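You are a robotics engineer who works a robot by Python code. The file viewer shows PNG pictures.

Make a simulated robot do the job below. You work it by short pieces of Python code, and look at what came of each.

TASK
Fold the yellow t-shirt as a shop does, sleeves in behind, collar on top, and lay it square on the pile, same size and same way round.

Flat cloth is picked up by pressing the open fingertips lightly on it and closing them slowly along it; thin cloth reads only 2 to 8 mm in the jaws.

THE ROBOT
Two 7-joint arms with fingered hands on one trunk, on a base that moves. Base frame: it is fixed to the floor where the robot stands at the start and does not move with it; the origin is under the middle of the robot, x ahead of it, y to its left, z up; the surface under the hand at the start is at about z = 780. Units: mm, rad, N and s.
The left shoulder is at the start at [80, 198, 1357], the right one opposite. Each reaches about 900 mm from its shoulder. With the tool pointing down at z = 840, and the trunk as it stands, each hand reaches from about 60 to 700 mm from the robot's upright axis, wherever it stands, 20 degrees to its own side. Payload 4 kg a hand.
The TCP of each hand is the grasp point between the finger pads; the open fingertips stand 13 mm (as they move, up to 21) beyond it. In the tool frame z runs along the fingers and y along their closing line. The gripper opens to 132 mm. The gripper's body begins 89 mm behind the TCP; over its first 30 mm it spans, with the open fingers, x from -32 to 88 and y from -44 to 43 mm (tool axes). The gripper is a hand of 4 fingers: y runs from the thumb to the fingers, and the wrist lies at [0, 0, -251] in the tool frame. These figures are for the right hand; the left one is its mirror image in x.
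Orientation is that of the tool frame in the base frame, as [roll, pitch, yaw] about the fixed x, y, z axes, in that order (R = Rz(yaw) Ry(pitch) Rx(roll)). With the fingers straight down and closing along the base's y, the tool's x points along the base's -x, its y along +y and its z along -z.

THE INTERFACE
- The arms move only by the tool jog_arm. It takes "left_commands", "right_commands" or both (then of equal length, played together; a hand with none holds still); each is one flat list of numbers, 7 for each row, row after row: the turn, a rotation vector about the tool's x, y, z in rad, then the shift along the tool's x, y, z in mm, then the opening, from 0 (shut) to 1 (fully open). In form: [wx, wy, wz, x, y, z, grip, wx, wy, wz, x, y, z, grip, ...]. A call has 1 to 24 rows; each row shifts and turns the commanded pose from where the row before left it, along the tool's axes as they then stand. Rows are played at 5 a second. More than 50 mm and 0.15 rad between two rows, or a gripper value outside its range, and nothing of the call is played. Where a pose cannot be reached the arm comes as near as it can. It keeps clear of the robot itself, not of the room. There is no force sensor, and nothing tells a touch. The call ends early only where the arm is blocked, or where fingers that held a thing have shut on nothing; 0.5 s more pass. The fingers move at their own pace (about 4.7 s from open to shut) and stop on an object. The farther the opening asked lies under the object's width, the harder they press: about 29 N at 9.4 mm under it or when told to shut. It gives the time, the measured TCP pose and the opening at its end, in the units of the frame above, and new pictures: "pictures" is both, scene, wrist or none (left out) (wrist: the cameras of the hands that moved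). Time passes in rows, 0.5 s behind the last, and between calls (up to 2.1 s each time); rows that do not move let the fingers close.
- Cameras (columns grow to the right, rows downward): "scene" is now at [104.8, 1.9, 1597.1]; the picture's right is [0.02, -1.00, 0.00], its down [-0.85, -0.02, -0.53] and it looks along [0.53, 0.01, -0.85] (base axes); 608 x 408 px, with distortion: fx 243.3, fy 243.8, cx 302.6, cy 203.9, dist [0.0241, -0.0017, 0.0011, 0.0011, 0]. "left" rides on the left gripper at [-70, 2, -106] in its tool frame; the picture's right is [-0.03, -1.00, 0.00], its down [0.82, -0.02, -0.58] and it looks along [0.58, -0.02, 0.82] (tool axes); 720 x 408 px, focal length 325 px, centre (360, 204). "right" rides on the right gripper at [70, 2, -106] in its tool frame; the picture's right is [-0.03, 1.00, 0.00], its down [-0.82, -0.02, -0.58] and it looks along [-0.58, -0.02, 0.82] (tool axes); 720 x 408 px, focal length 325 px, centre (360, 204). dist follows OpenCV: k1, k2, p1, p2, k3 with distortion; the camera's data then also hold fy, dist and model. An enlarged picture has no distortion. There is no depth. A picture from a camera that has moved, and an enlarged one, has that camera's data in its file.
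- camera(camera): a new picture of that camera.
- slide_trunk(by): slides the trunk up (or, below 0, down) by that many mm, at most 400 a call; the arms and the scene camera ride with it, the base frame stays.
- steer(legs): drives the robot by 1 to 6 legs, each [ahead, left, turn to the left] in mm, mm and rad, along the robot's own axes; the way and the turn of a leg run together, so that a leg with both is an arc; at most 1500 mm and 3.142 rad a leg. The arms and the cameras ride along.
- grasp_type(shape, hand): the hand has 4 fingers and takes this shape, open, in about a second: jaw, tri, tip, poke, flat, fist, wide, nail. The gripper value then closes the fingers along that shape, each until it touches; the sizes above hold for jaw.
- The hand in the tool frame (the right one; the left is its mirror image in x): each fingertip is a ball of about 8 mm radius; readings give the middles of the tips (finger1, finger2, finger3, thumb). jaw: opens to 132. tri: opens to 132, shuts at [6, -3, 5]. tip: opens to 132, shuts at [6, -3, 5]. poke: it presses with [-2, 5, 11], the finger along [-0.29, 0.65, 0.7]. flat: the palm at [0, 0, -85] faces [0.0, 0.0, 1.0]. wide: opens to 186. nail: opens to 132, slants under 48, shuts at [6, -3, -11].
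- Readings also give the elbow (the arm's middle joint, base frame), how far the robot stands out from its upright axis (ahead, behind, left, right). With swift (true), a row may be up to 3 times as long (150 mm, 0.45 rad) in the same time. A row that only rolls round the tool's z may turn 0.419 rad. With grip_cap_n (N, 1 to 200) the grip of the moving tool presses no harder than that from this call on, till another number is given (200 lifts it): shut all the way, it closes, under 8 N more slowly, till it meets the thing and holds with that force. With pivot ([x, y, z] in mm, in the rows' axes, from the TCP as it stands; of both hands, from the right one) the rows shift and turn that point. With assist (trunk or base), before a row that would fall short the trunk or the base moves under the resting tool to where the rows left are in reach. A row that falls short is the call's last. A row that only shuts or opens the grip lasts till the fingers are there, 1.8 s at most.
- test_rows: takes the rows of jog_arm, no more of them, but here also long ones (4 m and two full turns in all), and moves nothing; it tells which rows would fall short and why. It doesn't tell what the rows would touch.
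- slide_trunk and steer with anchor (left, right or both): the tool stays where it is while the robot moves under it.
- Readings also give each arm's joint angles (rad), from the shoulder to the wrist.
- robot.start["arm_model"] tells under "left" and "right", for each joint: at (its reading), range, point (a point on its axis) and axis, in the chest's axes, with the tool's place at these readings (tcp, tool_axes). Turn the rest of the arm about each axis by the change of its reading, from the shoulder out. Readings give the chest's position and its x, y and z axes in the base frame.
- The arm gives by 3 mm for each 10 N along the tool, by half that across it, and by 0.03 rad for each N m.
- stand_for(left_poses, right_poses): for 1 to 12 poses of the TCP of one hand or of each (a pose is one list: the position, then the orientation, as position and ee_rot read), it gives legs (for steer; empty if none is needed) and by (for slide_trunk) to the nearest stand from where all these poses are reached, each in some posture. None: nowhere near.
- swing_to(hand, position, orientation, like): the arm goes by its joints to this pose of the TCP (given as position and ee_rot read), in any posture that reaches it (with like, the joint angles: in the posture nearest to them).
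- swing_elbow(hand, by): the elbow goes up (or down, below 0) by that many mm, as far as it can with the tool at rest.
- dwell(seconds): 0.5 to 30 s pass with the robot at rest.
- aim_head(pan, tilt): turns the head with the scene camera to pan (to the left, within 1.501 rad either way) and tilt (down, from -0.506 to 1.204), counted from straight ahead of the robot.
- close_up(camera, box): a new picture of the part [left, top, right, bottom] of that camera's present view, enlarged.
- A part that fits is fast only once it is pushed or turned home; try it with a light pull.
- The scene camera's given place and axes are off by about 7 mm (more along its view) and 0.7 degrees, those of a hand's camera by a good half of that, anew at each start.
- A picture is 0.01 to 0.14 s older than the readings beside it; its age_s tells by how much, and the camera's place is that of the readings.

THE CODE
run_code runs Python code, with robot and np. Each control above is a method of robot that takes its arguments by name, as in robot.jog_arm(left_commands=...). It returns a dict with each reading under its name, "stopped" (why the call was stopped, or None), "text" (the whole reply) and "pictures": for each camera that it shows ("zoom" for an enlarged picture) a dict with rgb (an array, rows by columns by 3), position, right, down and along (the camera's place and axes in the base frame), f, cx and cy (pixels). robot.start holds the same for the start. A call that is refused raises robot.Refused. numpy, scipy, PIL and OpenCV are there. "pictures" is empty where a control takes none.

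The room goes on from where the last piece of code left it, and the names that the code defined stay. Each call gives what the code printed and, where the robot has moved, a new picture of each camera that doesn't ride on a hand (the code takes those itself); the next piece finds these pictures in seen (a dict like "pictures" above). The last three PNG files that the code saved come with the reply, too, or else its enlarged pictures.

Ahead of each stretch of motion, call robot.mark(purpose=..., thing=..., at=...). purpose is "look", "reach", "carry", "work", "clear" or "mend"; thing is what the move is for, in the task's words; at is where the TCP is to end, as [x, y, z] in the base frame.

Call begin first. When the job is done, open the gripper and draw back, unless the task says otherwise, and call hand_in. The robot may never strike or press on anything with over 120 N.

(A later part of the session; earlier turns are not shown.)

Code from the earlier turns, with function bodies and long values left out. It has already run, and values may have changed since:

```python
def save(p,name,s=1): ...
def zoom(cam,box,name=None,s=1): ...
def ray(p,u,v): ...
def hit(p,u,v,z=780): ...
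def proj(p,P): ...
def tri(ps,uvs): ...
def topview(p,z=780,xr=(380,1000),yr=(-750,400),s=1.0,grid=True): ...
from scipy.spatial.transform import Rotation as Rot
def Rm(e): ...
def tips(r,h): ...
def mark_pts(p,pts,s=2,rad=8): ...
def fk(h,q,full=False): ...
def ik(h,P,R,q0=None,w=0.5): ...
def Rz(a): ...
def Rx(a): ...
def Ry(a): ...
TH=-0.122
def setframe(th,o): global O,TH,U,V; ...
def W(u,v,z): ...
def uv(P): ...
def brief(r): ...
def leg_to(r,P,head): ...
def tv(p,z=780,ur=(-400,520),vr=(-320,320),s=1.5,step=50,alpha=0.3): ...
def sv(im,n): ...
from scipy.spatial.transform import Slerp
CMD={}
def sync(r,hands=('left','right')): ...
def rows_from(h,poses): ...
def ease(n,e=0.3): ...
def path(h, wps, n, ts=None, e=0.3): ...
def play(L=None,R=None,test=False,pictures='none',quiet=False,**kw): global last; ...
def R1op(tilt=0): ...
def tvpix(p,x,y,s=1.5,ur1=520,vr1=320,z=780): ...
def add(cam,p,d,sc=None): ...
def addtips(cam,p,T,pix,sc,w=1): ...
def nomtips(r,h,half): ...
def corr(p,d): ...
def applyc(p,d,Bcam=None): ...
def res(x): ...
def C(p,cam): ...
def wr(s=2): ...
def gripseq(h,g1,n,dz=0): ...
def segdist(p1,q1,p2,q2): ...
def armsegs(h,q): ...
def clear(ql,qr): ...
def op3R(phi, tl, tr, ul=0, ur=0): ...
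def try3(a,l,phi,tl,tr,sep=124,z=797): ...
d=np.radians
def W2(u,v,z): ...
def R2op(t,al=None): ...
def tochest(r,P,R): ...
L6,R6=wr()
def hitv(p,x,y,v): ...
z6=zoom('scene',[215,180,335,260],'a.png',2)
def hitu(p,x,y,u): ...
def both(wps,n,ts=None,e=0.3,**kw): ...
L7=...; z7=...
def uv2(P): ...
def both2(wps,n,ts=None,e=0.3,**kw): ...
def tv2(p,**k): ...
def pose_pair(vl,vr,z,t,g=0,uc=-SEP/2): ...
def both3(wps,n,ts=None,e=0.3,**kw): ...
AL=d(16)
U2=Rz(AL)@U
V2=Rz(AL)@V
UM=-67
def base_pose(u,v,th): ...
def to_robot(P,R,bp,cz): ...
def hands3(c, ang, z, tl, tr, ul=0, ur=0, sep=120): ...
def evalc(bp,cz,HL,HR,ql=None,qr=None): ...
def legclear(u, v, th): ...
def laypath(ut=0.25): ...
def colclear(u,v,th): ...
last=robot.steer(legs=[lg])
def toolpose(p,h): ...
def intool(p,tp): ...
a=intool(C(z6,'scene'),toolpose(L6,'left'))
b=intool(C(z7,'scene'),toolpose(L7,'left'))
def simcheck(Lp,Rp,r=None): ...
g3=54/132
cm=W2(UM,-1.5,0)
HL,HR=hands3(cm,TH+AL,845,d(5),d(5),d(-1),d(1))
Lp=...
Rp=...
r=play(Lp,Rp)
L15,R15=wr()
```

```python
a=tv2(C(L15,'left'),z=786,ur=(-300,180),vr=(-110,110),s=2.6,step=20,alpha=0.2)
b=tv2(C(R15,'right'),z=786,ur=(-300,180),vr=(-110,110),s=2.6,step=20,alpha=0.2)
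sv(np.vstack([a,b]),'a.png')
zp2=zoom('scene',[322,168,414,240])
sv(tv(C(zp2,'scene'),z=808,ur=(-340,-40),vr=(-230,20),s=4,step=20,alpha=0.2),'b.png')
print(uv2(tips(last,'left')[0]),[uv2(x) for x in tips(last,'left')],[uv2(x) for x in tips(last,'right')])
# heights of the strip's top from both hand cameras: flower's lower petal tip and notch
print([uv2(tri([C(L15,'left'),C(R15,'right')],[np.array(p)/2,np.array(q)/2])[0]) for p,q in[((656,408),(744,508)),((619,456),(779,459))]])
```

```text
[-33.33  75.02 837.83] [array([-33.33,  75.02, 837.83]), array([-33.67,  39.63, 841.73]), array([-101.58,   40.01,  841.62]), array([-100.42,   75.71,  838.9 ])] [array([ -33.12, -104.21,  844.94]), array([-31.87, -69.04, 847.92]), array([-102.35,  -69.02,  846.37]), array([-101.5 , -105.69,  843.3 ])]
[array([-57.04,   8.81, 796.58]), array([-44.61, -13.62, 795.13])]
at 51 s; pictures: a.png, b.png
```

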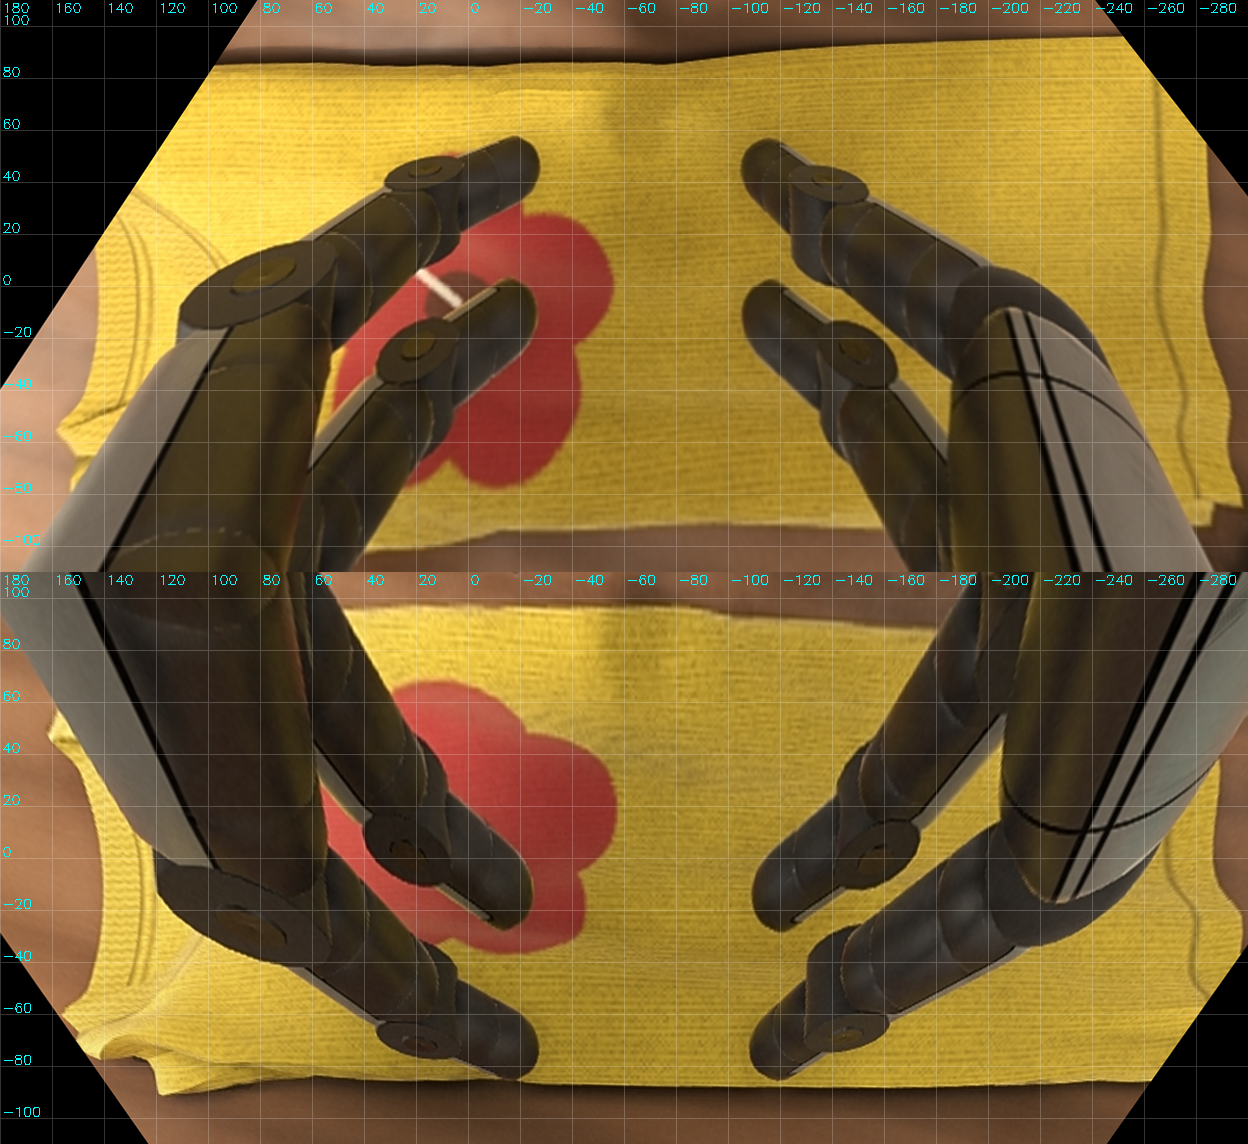

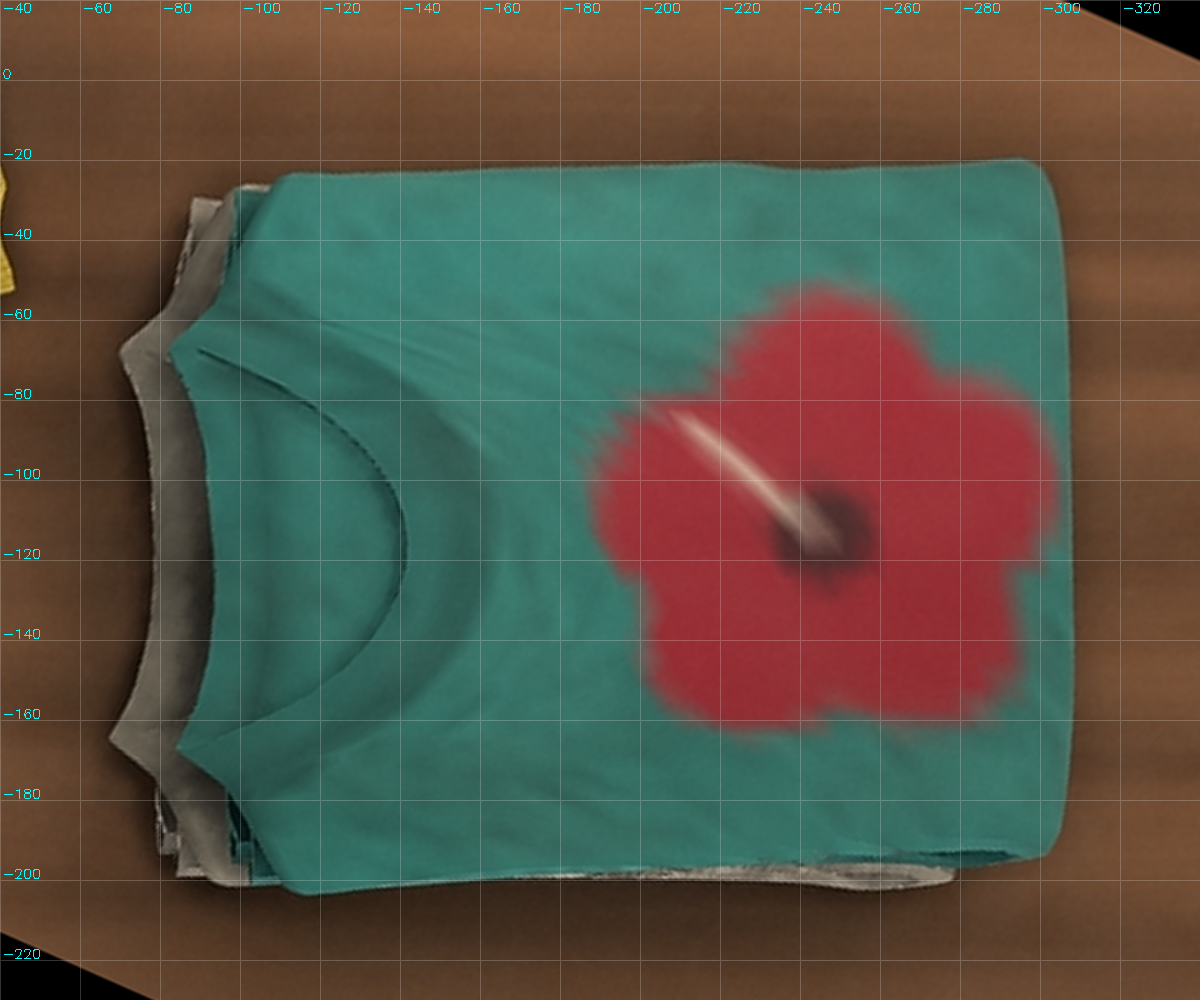

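```python
cm=W2(UM,-0.5,0); S3=119
def HH(c,ang,z,tl,tr,ul,ur,g,sep=None):
    a,b=hands3(c,ang,z,tl,tr,ul,ur,sep or S3); return (a[0],a[1],g),(b[0],b[1],g)
def both4(pp,n,ts=None,e=0.3,check=False,**kw):
    if ts is None:
        c=[(CMD['left'][0]+CMD['right'][0])/2]+[(a[0]+b[0])/2 for a,b in pp]
        dd=np.r_[0,np.cumsum(np.linalg.norm(np.diff(c,axis=0),axis=1)+1e-3)]; ts=dd/dd[-1]
    Lp=path('left',[a for a,b in pp],n,ts,e); Rp=path('right',[b for a,b in pp],n,ts,e)
    if check:
        simcheck(Lp,Rp); ds=[np.linalg.norm(a[0]-b[0]) for a,b in zip(Lp,Rp)]; print('sep',min(ds),max(ds))
        return play(Lp,Rp,test=True)
    r=play(Lp,Rp,**kw); print('model clearance',clear(r['left_joint angles'],r['right_joint angles'])); return r
pp=[HH(cm,TH+AL,818,d(5),d(5),d(-0.5),d(0.5),g3),HH(cm,TH+AL,797,d(5),d(5),d(-0.5),d(0.5),g3)]
robot.mark(purpose='reach',thing='yellow t-shirt',at=pp[-1][0][0].tolist())
r=both4(pp,8,ts=[0,0.6,1])
print(r['left_fingertips'],r['right_fingertips'])
L16,R16=wr()
```

```text
t 53.3 stopped None base [170.3, 157.6, -0.553] chest [171.6, 156.2, 1357.2]
  left uvz [195.24  39.64 798.9 ] rot [-3.129, -0.084, -2.981] open 52.7 q [-0.01, 0.417, 0.347, 0.738, 2.601, 1.89, -1.454]
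  right uvz [162.17 -75.59 798.3 ] rot [3.129, 0.087, -2.983] open 52.9 q [-0.618, 0.339, 0.22, 1.045, 2.583, 1.834, 0.897]
  err left [-0.11 -0.82  1.9 ] [ 4. -3. -4.]
  err right [-0.97 -0.99  1.3 ] [-4.  0. -2.]
model clearance 112.46672902549827
[[-18.1, 34.8, 4.9], [18.0, 33.6, 4.7], [17.7, -34.3, 5.7], [-18.1, -33.2, 5.3]] [[17.6, 34.2, 4.6], [-17.7, 35.4, 4.6], [-17.5, -35.1, 4.9], [19.3, -34.2, 4.9]]
at 53 s; pictures: scene, a.png, b.png
```

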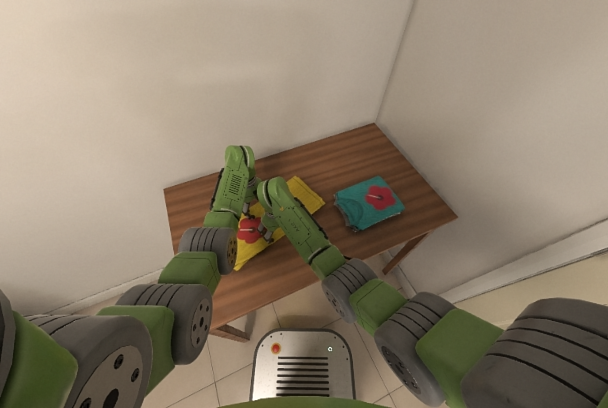

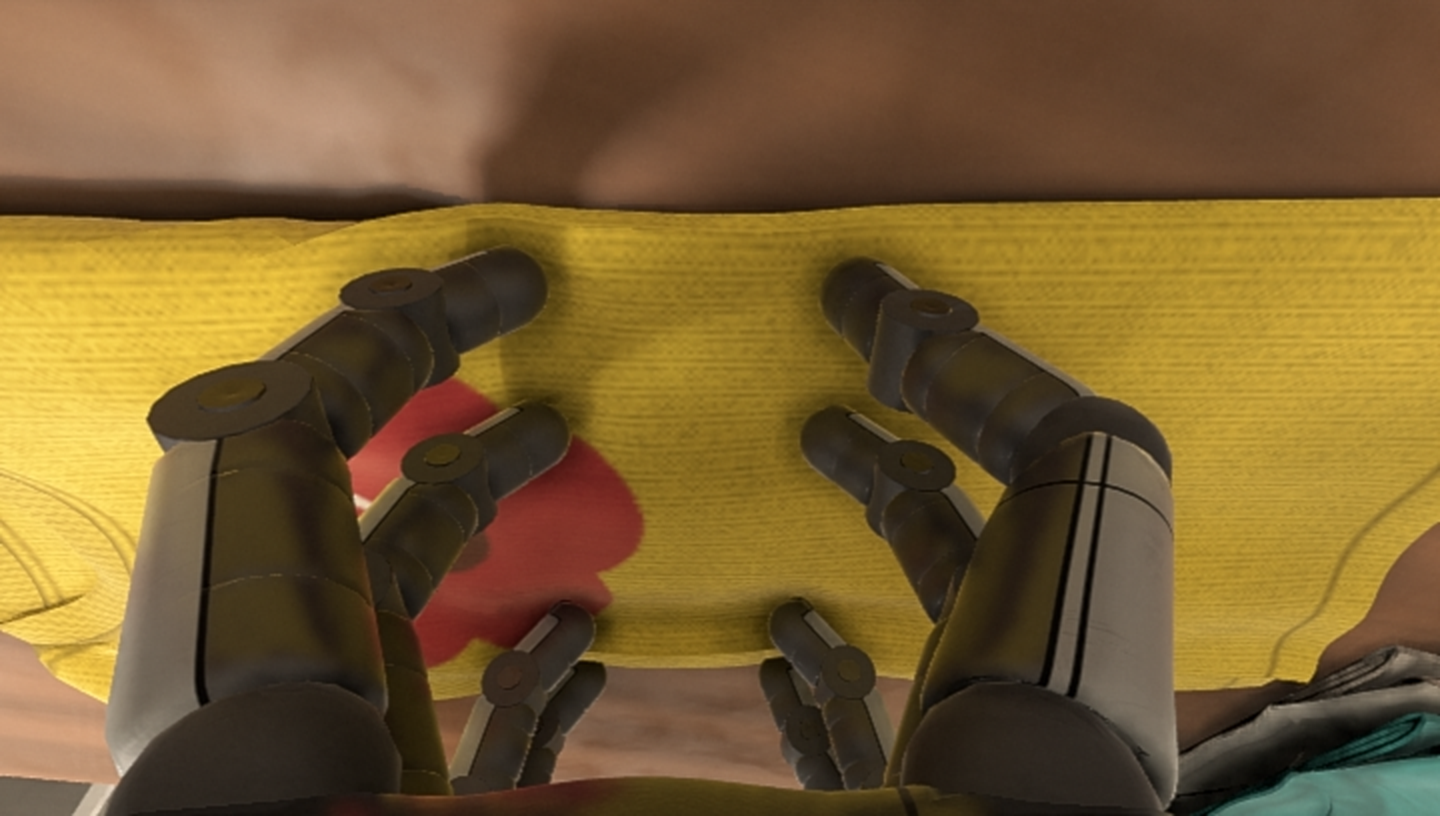

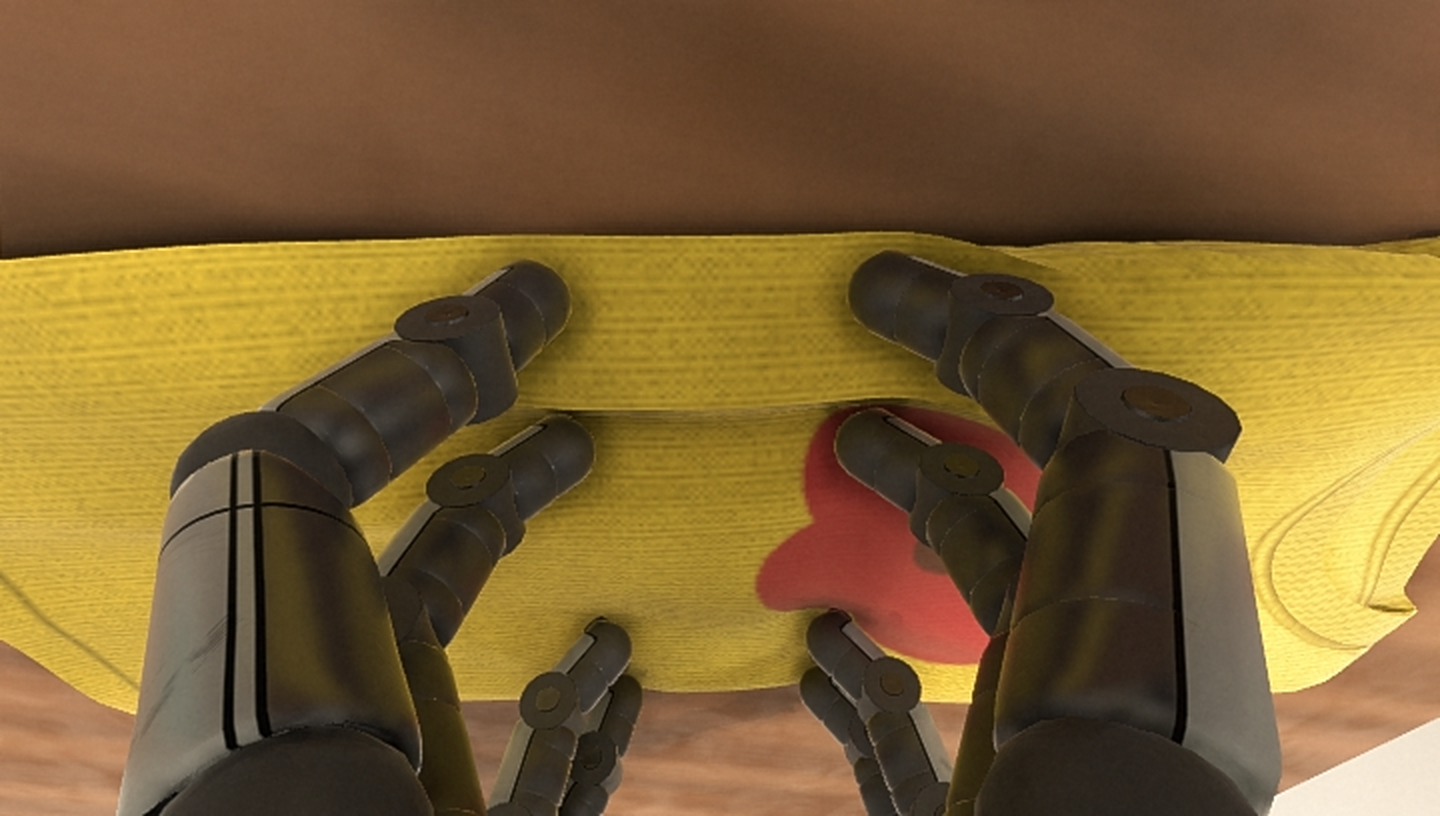

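```python
robot.mark(purpose='reach',thing='yellow t-shirt',at=(CMD['left'][0]-[0,0,1.5]).tolist())
def closeseq(h,dz):
    p,R,g=CMD[h]; gs=np.linspace(g,22/132,8)[1:]
    return [(p+np.array([0,0,dz*min(1,(i+1)/2)]),R,x) for i,x in enumerate(gs)]
r=play(closeseq('left',-1.5),closeseq('right',-2.0))
print(r['left_fingertips'],r['right_fingertips'])
L17,R17=wr()
```

```text
t 57.4 stopped None base [170.3, 157.6, -0.553] chest [171.7, 156.2, 1357.2]
  left uvz [195.77  39.88 797.8 ] rot [-3.126, -0.085, -2.983] open 18.9 q [-0.009, 0.415, 0.344, 0.74, 2.606, 1.885, -1.454]
  right uvz [162.68 -75.55 796.5 ] rot [3.131, 0.087, -2.983] open 20.4 q [-0.618, 0.34, 0.216, 1.042, 2.587, 1.826, 0.902]
  err left [ 0.19 -0.32  2.3 ] [ 7. -2. -2.]
  err right [-0.87 -0.49  1.5 ] [-2.  0. -2.]
[[-17.6, 16.0, 4.9], [18.2, 17.1, 4.6], [18.4, -16.7, 4.5], [-17.7, -15.4, 5.1]] [[18.1, 16.6, 4.1], [-18.5, 17.0, 4.9], [-18.0, -17.1, 5.6], [18.9, -16.6, 5.2]]
at 58 s; pictures: scene, a.png, b.png
```

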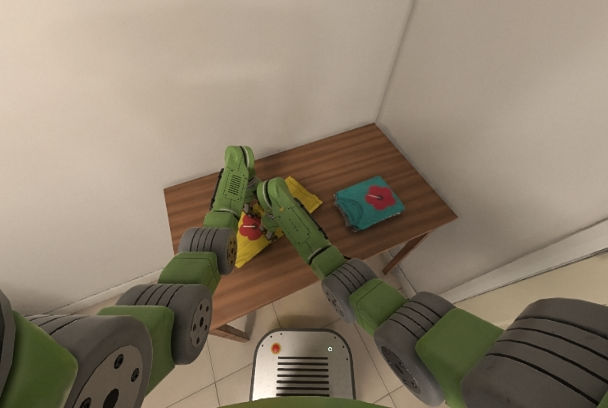

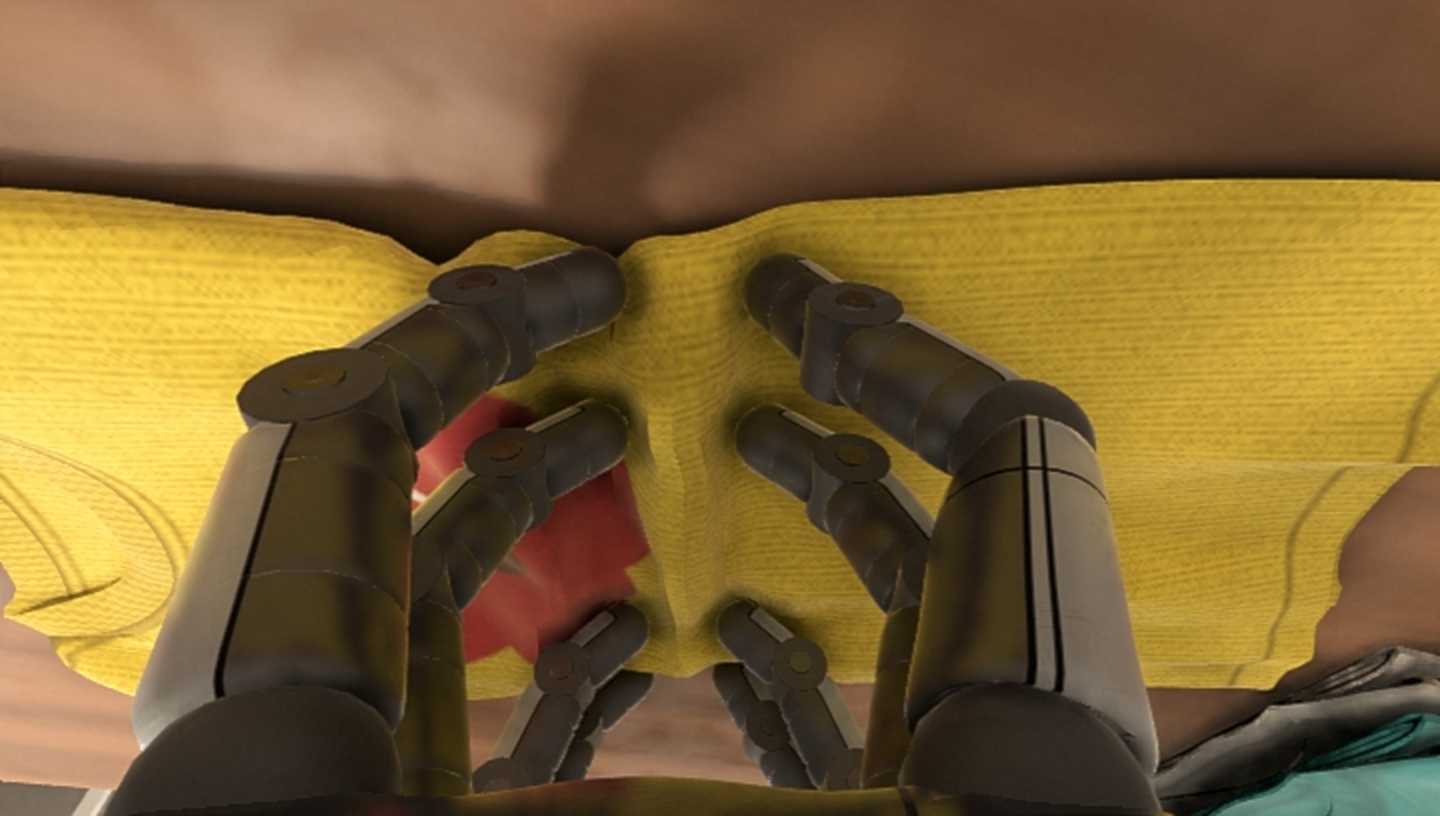

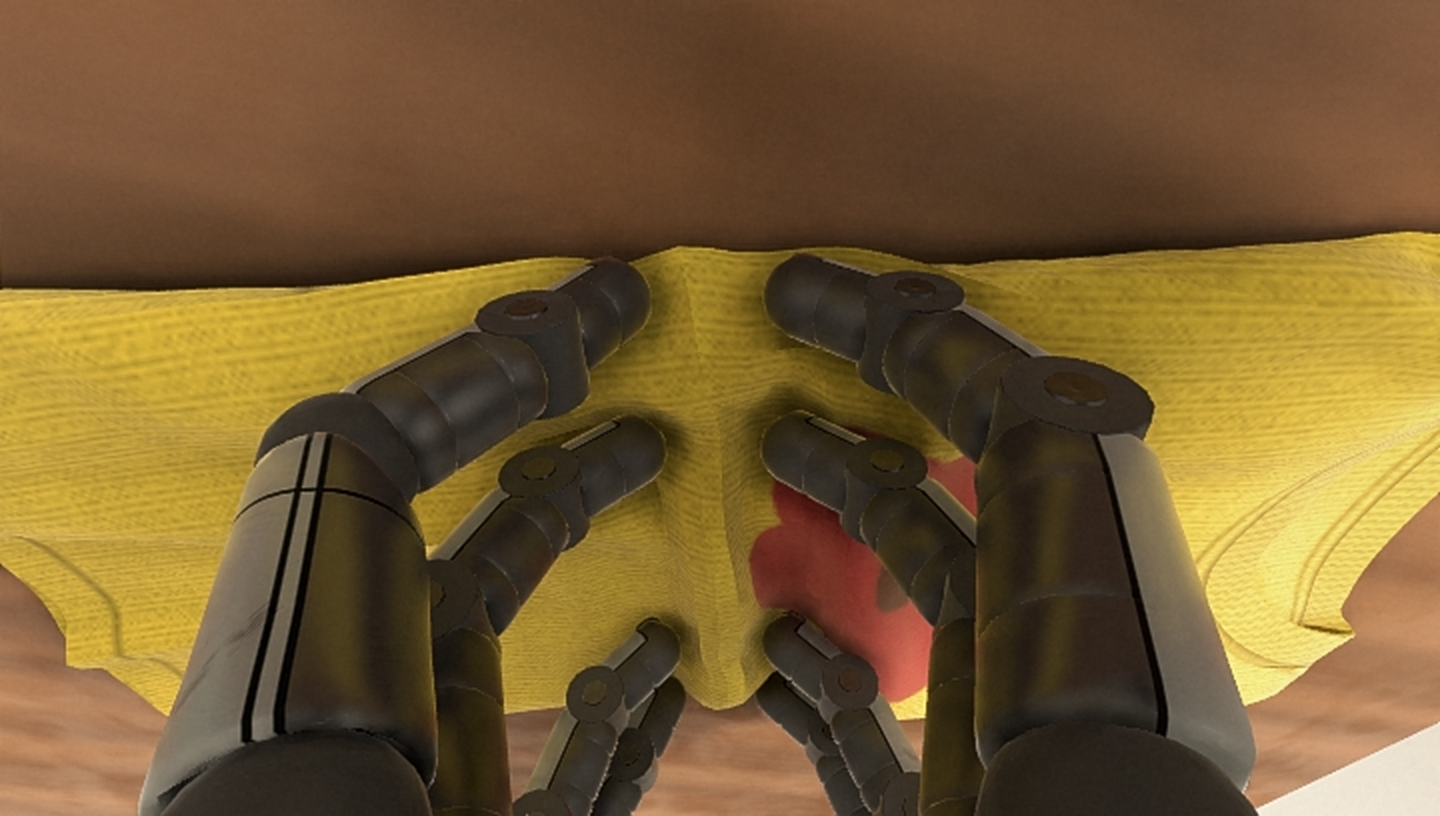

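```python
r=play(gripseq('left',11/132,2)+[(CMD['left'][0],CMD['left'][1],0)],gripseq('right',11/132,2)+[(CMD['right'][0],CMD['right'][1],0)])
print(r['left_fingertips'],r['right_fingertips'])
pp=[HH(cm,TH+AL,880,d(5),d(5.5),d(-1.5),d(-0.5),0)]
robot.mark(purpose='work',thing='yellow t-shirt',at=pp[-1][0][0].tolist())
r=both4(pp,8)
L18,R18=wr()
z18=zoom('scene',[200,130,340,290],'c.png',2)
```

```text
t 59.2 stopped None base [170.3, 157.6, -0.553] chest [172.0, 155.9, 1357.2]
  left uvz [195.71  39.38 796.6 ] rot [-3.126, -0.085, -2.983] open 13.4 q [-0.009, 0.417, 0.342, 0.738, 2.608, 1.883, -1.454]
  right uvz [162.21 -75.29 796.2 ] rot [3.131, 0.087, -2.985] open 10.3 q [-0.618, 0.342, 0.216, 1.04, 2.585, 1.826, 0.904]
  err left [-0.31 -0.32  1.1 ] [ 7. -2. -2.]
  err right [-0.67 -0.99  1.2 ] [-2.  0. -0.]
[[-18.2, 7.1, 0.8], [18.2, 9.3, 1.8], [17.0, -6.6, 2.1], [-19.5, -9.4, 3.0]] [[17.6, 6.2, 1.9], [-17.9, 6.8, 1.7], [-18.2, -6.1, 2.4], [18.9, -9.0, 3.6]]
t 62.4 stopped None base [170.3, 157.6, -0.553] chest [172.6, 155.8, 1357.1]
  left uvz [195.55  38.9  880.3 ] rot [-3.117, -0.091, -2.983] open 12.2 q [-0.005, 0.297, 0.597, 0.836, 2.426, 2.227, -1.632]
  right uvz [162.23 -75.09 880.8 ] rot [-3.136, 0.094, -2.983] open 9.9 q [-0.627, 0.258, 0.41, 1.173, 2.384, 2.171, 0.726]
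  err left [-0.81 -0.42  0.3 ] [-1.  4. -4.]
  err right [-0.47 -0.99  0.8 ] [-3.  2. -1.]
model clearance 110.99556601988853
at 63 s; pictures: scene, a.png, b.png, c.png
```

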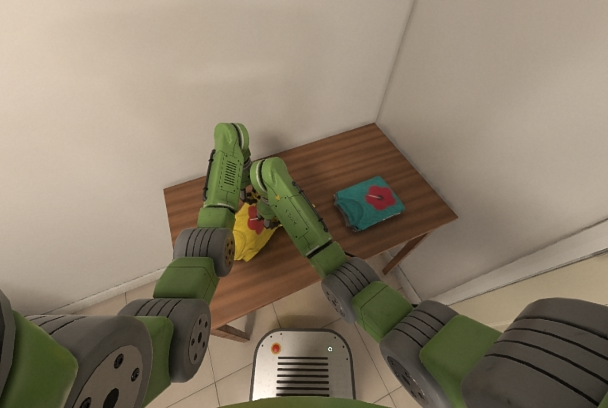

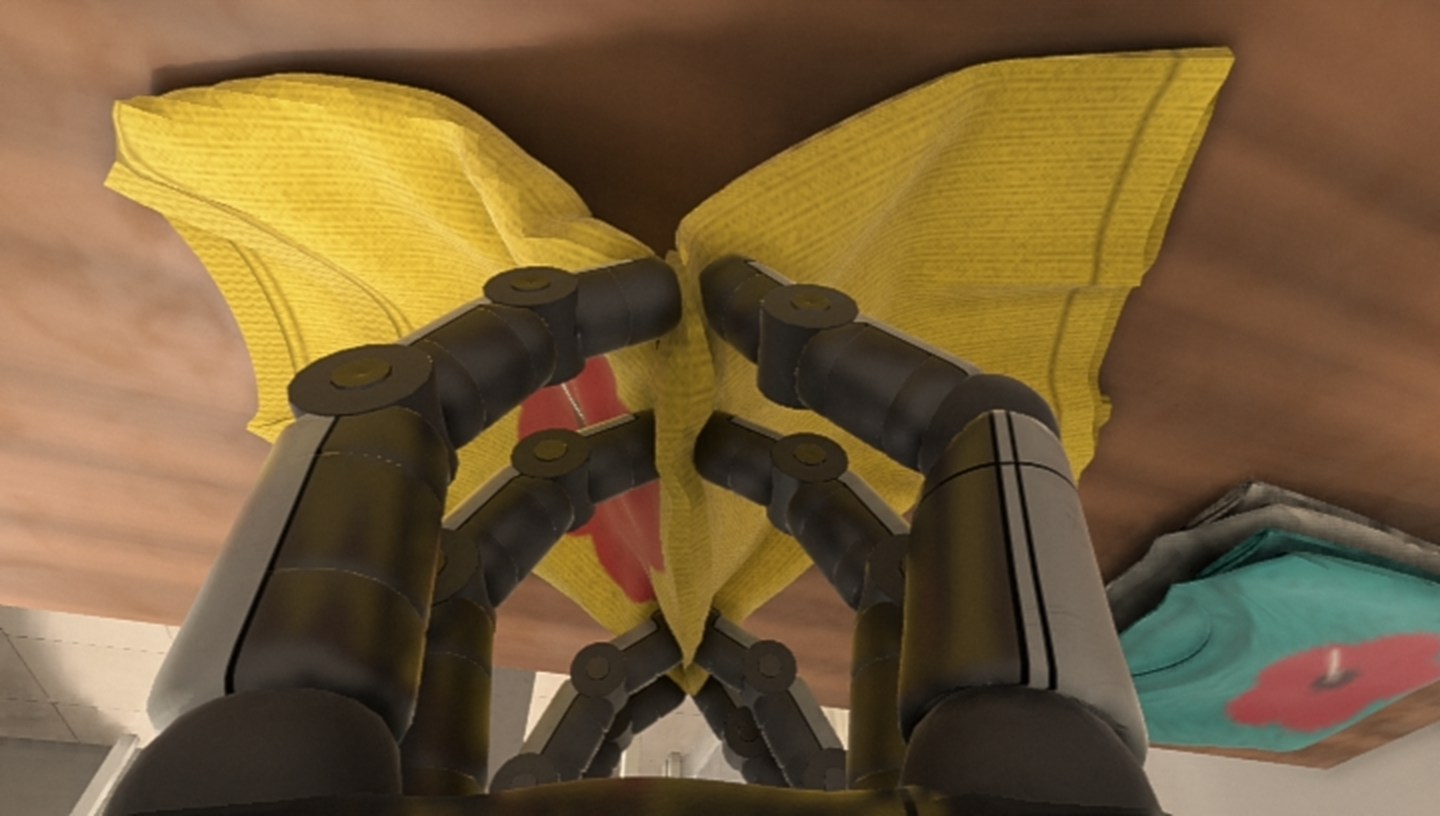

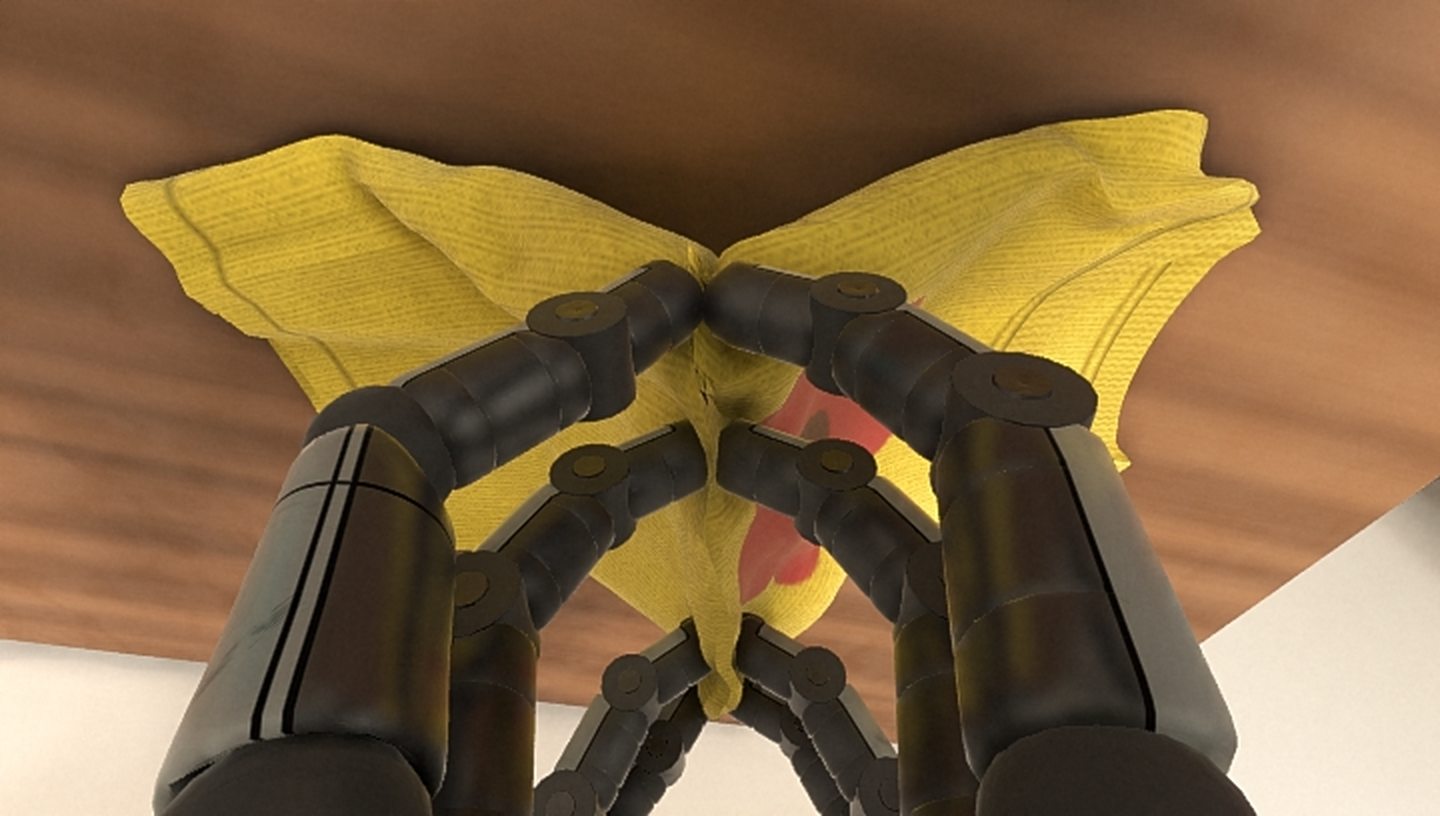

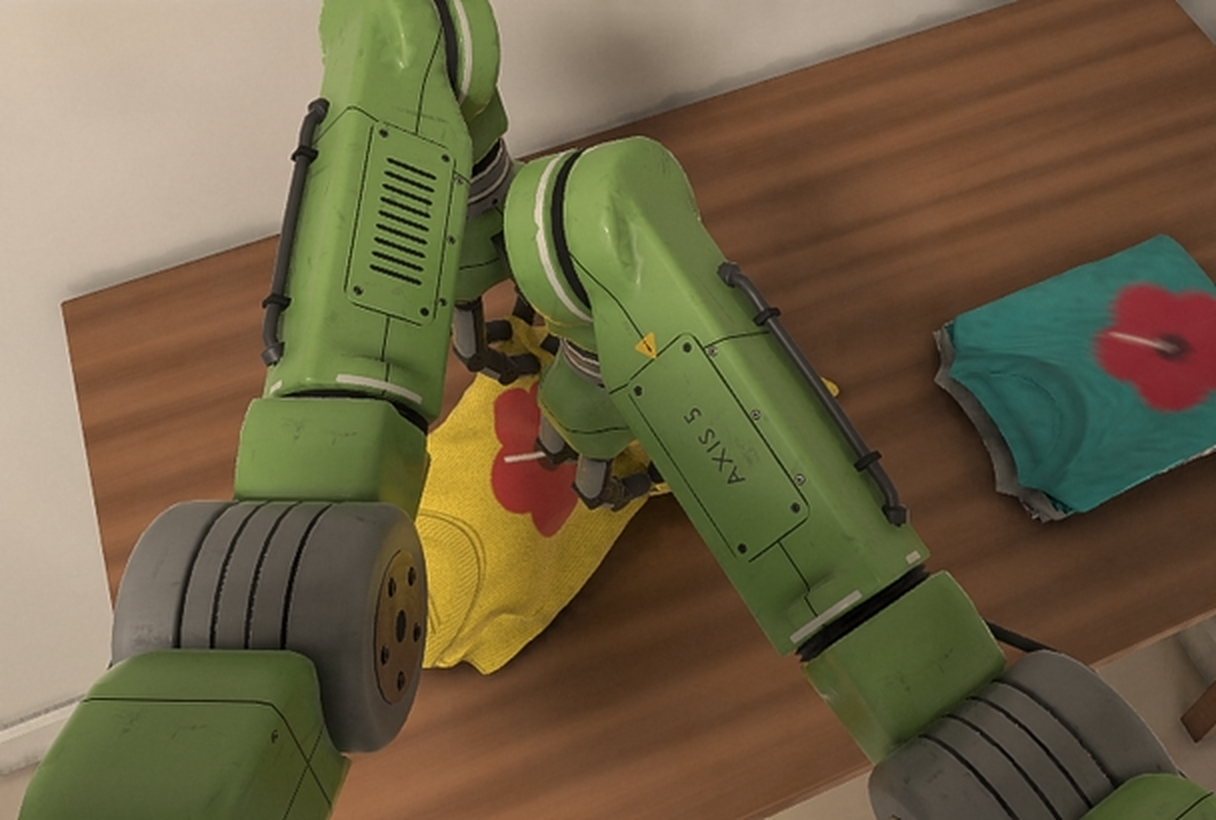

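```python
AP=d(1.7)
BP=base_pose(25,-462,d(37))
bx,by,bh=last['robot x, y, heading']
def from_stand(P,bp):   # a point planned at stand bp, as it lies with the robot where it is now
    return np.array([bx,by,0])+Rz(bh-bp[1])@(P-bp[0])
cc=from_stand(W(-62,-113,0),BP); ang=TH+AP+bh-BP[1]; print(uv(cc),np.degrees(ang-TH))
pp=[HH(cm+(cc-cm)*0.08,TH+AL,990,d(5),d(7),d(-8),d(-3),0),HH(cm+(cc-cm)*0.4,TH+AL+(ang-TH-AL)*0.4,1032,d(5),d(9),d(-14),d(-6),0),HH(cc,ang,1038,d(5),d(10),d(-15),d(-6),0)]
t=both4(pp,24,check=True)
```

```text
[ 267.97 -200.43    0.  ] 14.005519029861519
clear [110. 111. 112. 113. 114. 116. 118. 119. 121. 123. 125. 127. 128. 130. 129. 129. 129. 128. 127. 127. 126. 125. 125. 125.] max ik err 0.0 [ 0.16 -0.93  1.61  1.46  2.16  2.85 -2.2 ] [-1.09 -0.57  1.45  1.3   1.66  2.86  0.58]
max step [ 0.02  0.01  0.   13.59 10.77 16.03  0.  ]
sep 118.99858617626728 119.00055692019475
left hand would fall short: row 19, 20, 21, 22, 23 (row 19: the arm would meet the robot's body; short by 8.0 mm and 0.0 rad; no clear posture reaches the last pose from here; it does with the base 71.0 mm ahead and 71.0 to the left; it does with the tool turned by [0.209, -0.157, 0.035] rad about the base axes; with assist the robot looks for a place from which the rows are in reach)
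left fingertips at the last pose, as now bent (base frame): [[601.0, 117.0, 1033.0], [565.0, 116.0, 1035.0], [567.0, 100.0, 1039.0], [603.0, 102.0, 1036.0]]
right fingertips at the last pose, as now bent (base frame): [[448.0, 99.0, 1032.0], [483.0, 104.0, 1039.0], [485.0, 92.0, 1039.0], [449.0, 84.0, 1033.0]]
at 63 s; pictures: scene
```

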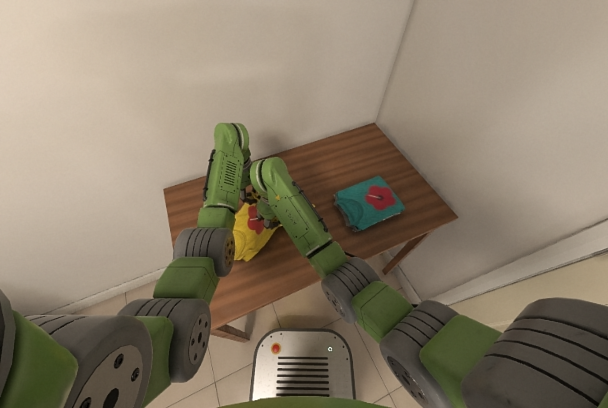

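```python
def carry_pp(bp,ul=-12,ur=-5,z=1036,u0=-62):
    cc=from_stand(W(u0,-113,0),bp); ang=TH+AP+bh-bp[1]
    return [HH(cm+(cc-cm)*0.08,TH+AL,990,d(5),d(7),d(-8),d(-3),0),HH(cm+(cc-cm)*0.4,TH+AL+(ang-TH-AL)*0.4,z-5,d(5),d(9),d(ul),d(ur),0),HH(cc,ang,z,d(5),d(10),d(ul),d(ur),0)]
for u,v,th in [(25,-480,30),(20,-470,28),(30,-490,33),(40,-480,32),(10,-490,28),(40,-510,38),(20,-500,32)]:
    bp=base_pose(u,v,d(th)); pp=carry_pp(bp)
    Lp=path('left',[a for a,b in pp],24); Rp=path('right',[b for a,b in pp],24)
    tt=robot.test_rows(left_commands=rows_from('left',Lp).ravel().tolist(),right_commands=rows_from('right',Rp).ravel().tolist())['text'].split('left fingertips')[0][:130]
    ql,qr,el,er,cl,re=evalc(bp,1357,*hands3(W(-62,-113,0),TH+AP,1036,d(5),d(10),d(-12),d(-5)))
    s=f'start clear {cl:.0f} err {el:.0f} {er:.0f}'
    for uu,z,ul,ur in[(-200,915,-0.05,0.05),(-286,830,0.15,0.22),(-320,842,0.05,0.15)]:
        ql,qr,el,er,cl,re=evalc(bp,1357,*hands3(W(uu,-107,0),TH+AP,z,d(3),d(6),ul,ur),ql,qr); s+=f' | reach {re:.0f} err {el:.0f} clear {cl:.0f}'
    print(u,v,th,s,tt.strip())
```

```text
25 -480 30 start clear 122 err 0 0 | reach 477 err 0 clear 134 | reach 617 err 0 clear 134 | reach 617 err 0 clear 134 every row is in reach
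20 -470 28 start clear 123 err 0 0 | reach 475 err 0 clear 134 | reach 615 err 0 clear 134 | reach 615 err 0 clear 134 every row is in reach
30 -490 33 start clear 120 err 0 0 | reach 477 err 0 clear 134 | reach 615 err 0 clear 134 | reach 615 err 0 clear 134 every row is in reach
40 -480 32 start clear 126 err 0 0 | reach 481 err 0 clear 134 | reach 622 err 0 clear 134 | reach 622 err 0 clear 134 every row is in reach
10 -490 28 start clear 116 err 0 0 | reach 480 err 0 clear 134 | reach 616 err 0 clear 134 | reach 617 err 0 clear 134 every row is in reach
40 -510 38 start clear 116 err 0 0 | reach 479 err 0 clear 134 | reach 616 err 0 clear 134 | reach 616 err 0 clear 134 left hand would fall short: row 23 (row 23: the arm would meet the robot's body; short by 5.0 mm and 0.0 rad; the last pose is in
20 -500 32 start clear 115 err 0 0 | reach 479 err 0 clear 134 | reach 616 err 0 clear 134 | reach 616 err 0 clear 134 every row is in reach
at 63 s; pictures: scene
```

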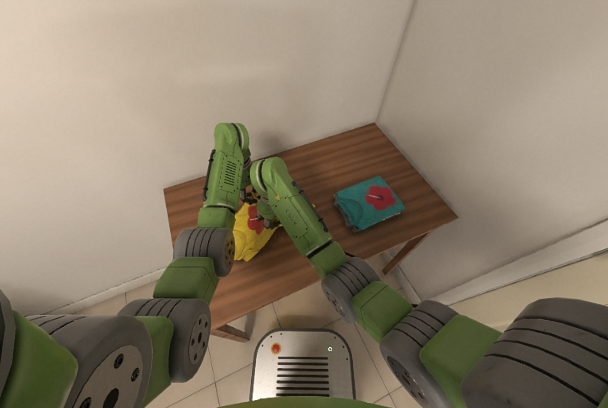

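```python
BP=base_pose(25,-480,d(30)); pp=carry_pp(BP)
robot.mark(purpose='work',thing='yellow t-shirt',at=pp[-1][0][0].tolist())
r=both4(pp,24)
L19,R19=wr()
z19=zoom('scene',[180,130,360,310],'c.png',2)
```

```text
t 67.8 stopped None base [170.4, 157.6, -0.553] chest [170.7, 156.8, 1359.7]
  left uvz [ 231.52 -128.72 1036.  ] rot [-2.934, -0.082, 3.126] open 12.2 q [-0.014, -0.737, 1.627, 1.213, 2.133, 2.819, -2.147]
  right uvz [ 218.04 -246.05 1036.3 ] rot [-3.056, 0.176, -3.124] open 9.7 q [-0.977, -0.583, 1.414, 1.368, 1.665, 2.873, 0.586]
  err left [-1.48 -1.46  0.  ] [-2. -4. -2.]
  err right [-0.58 -0.53  0.3 ] [-3. -2. -2.]
model clearance 122.1200083185572
at 70 s; pictures: scene, a.png, b.png, c.png
```

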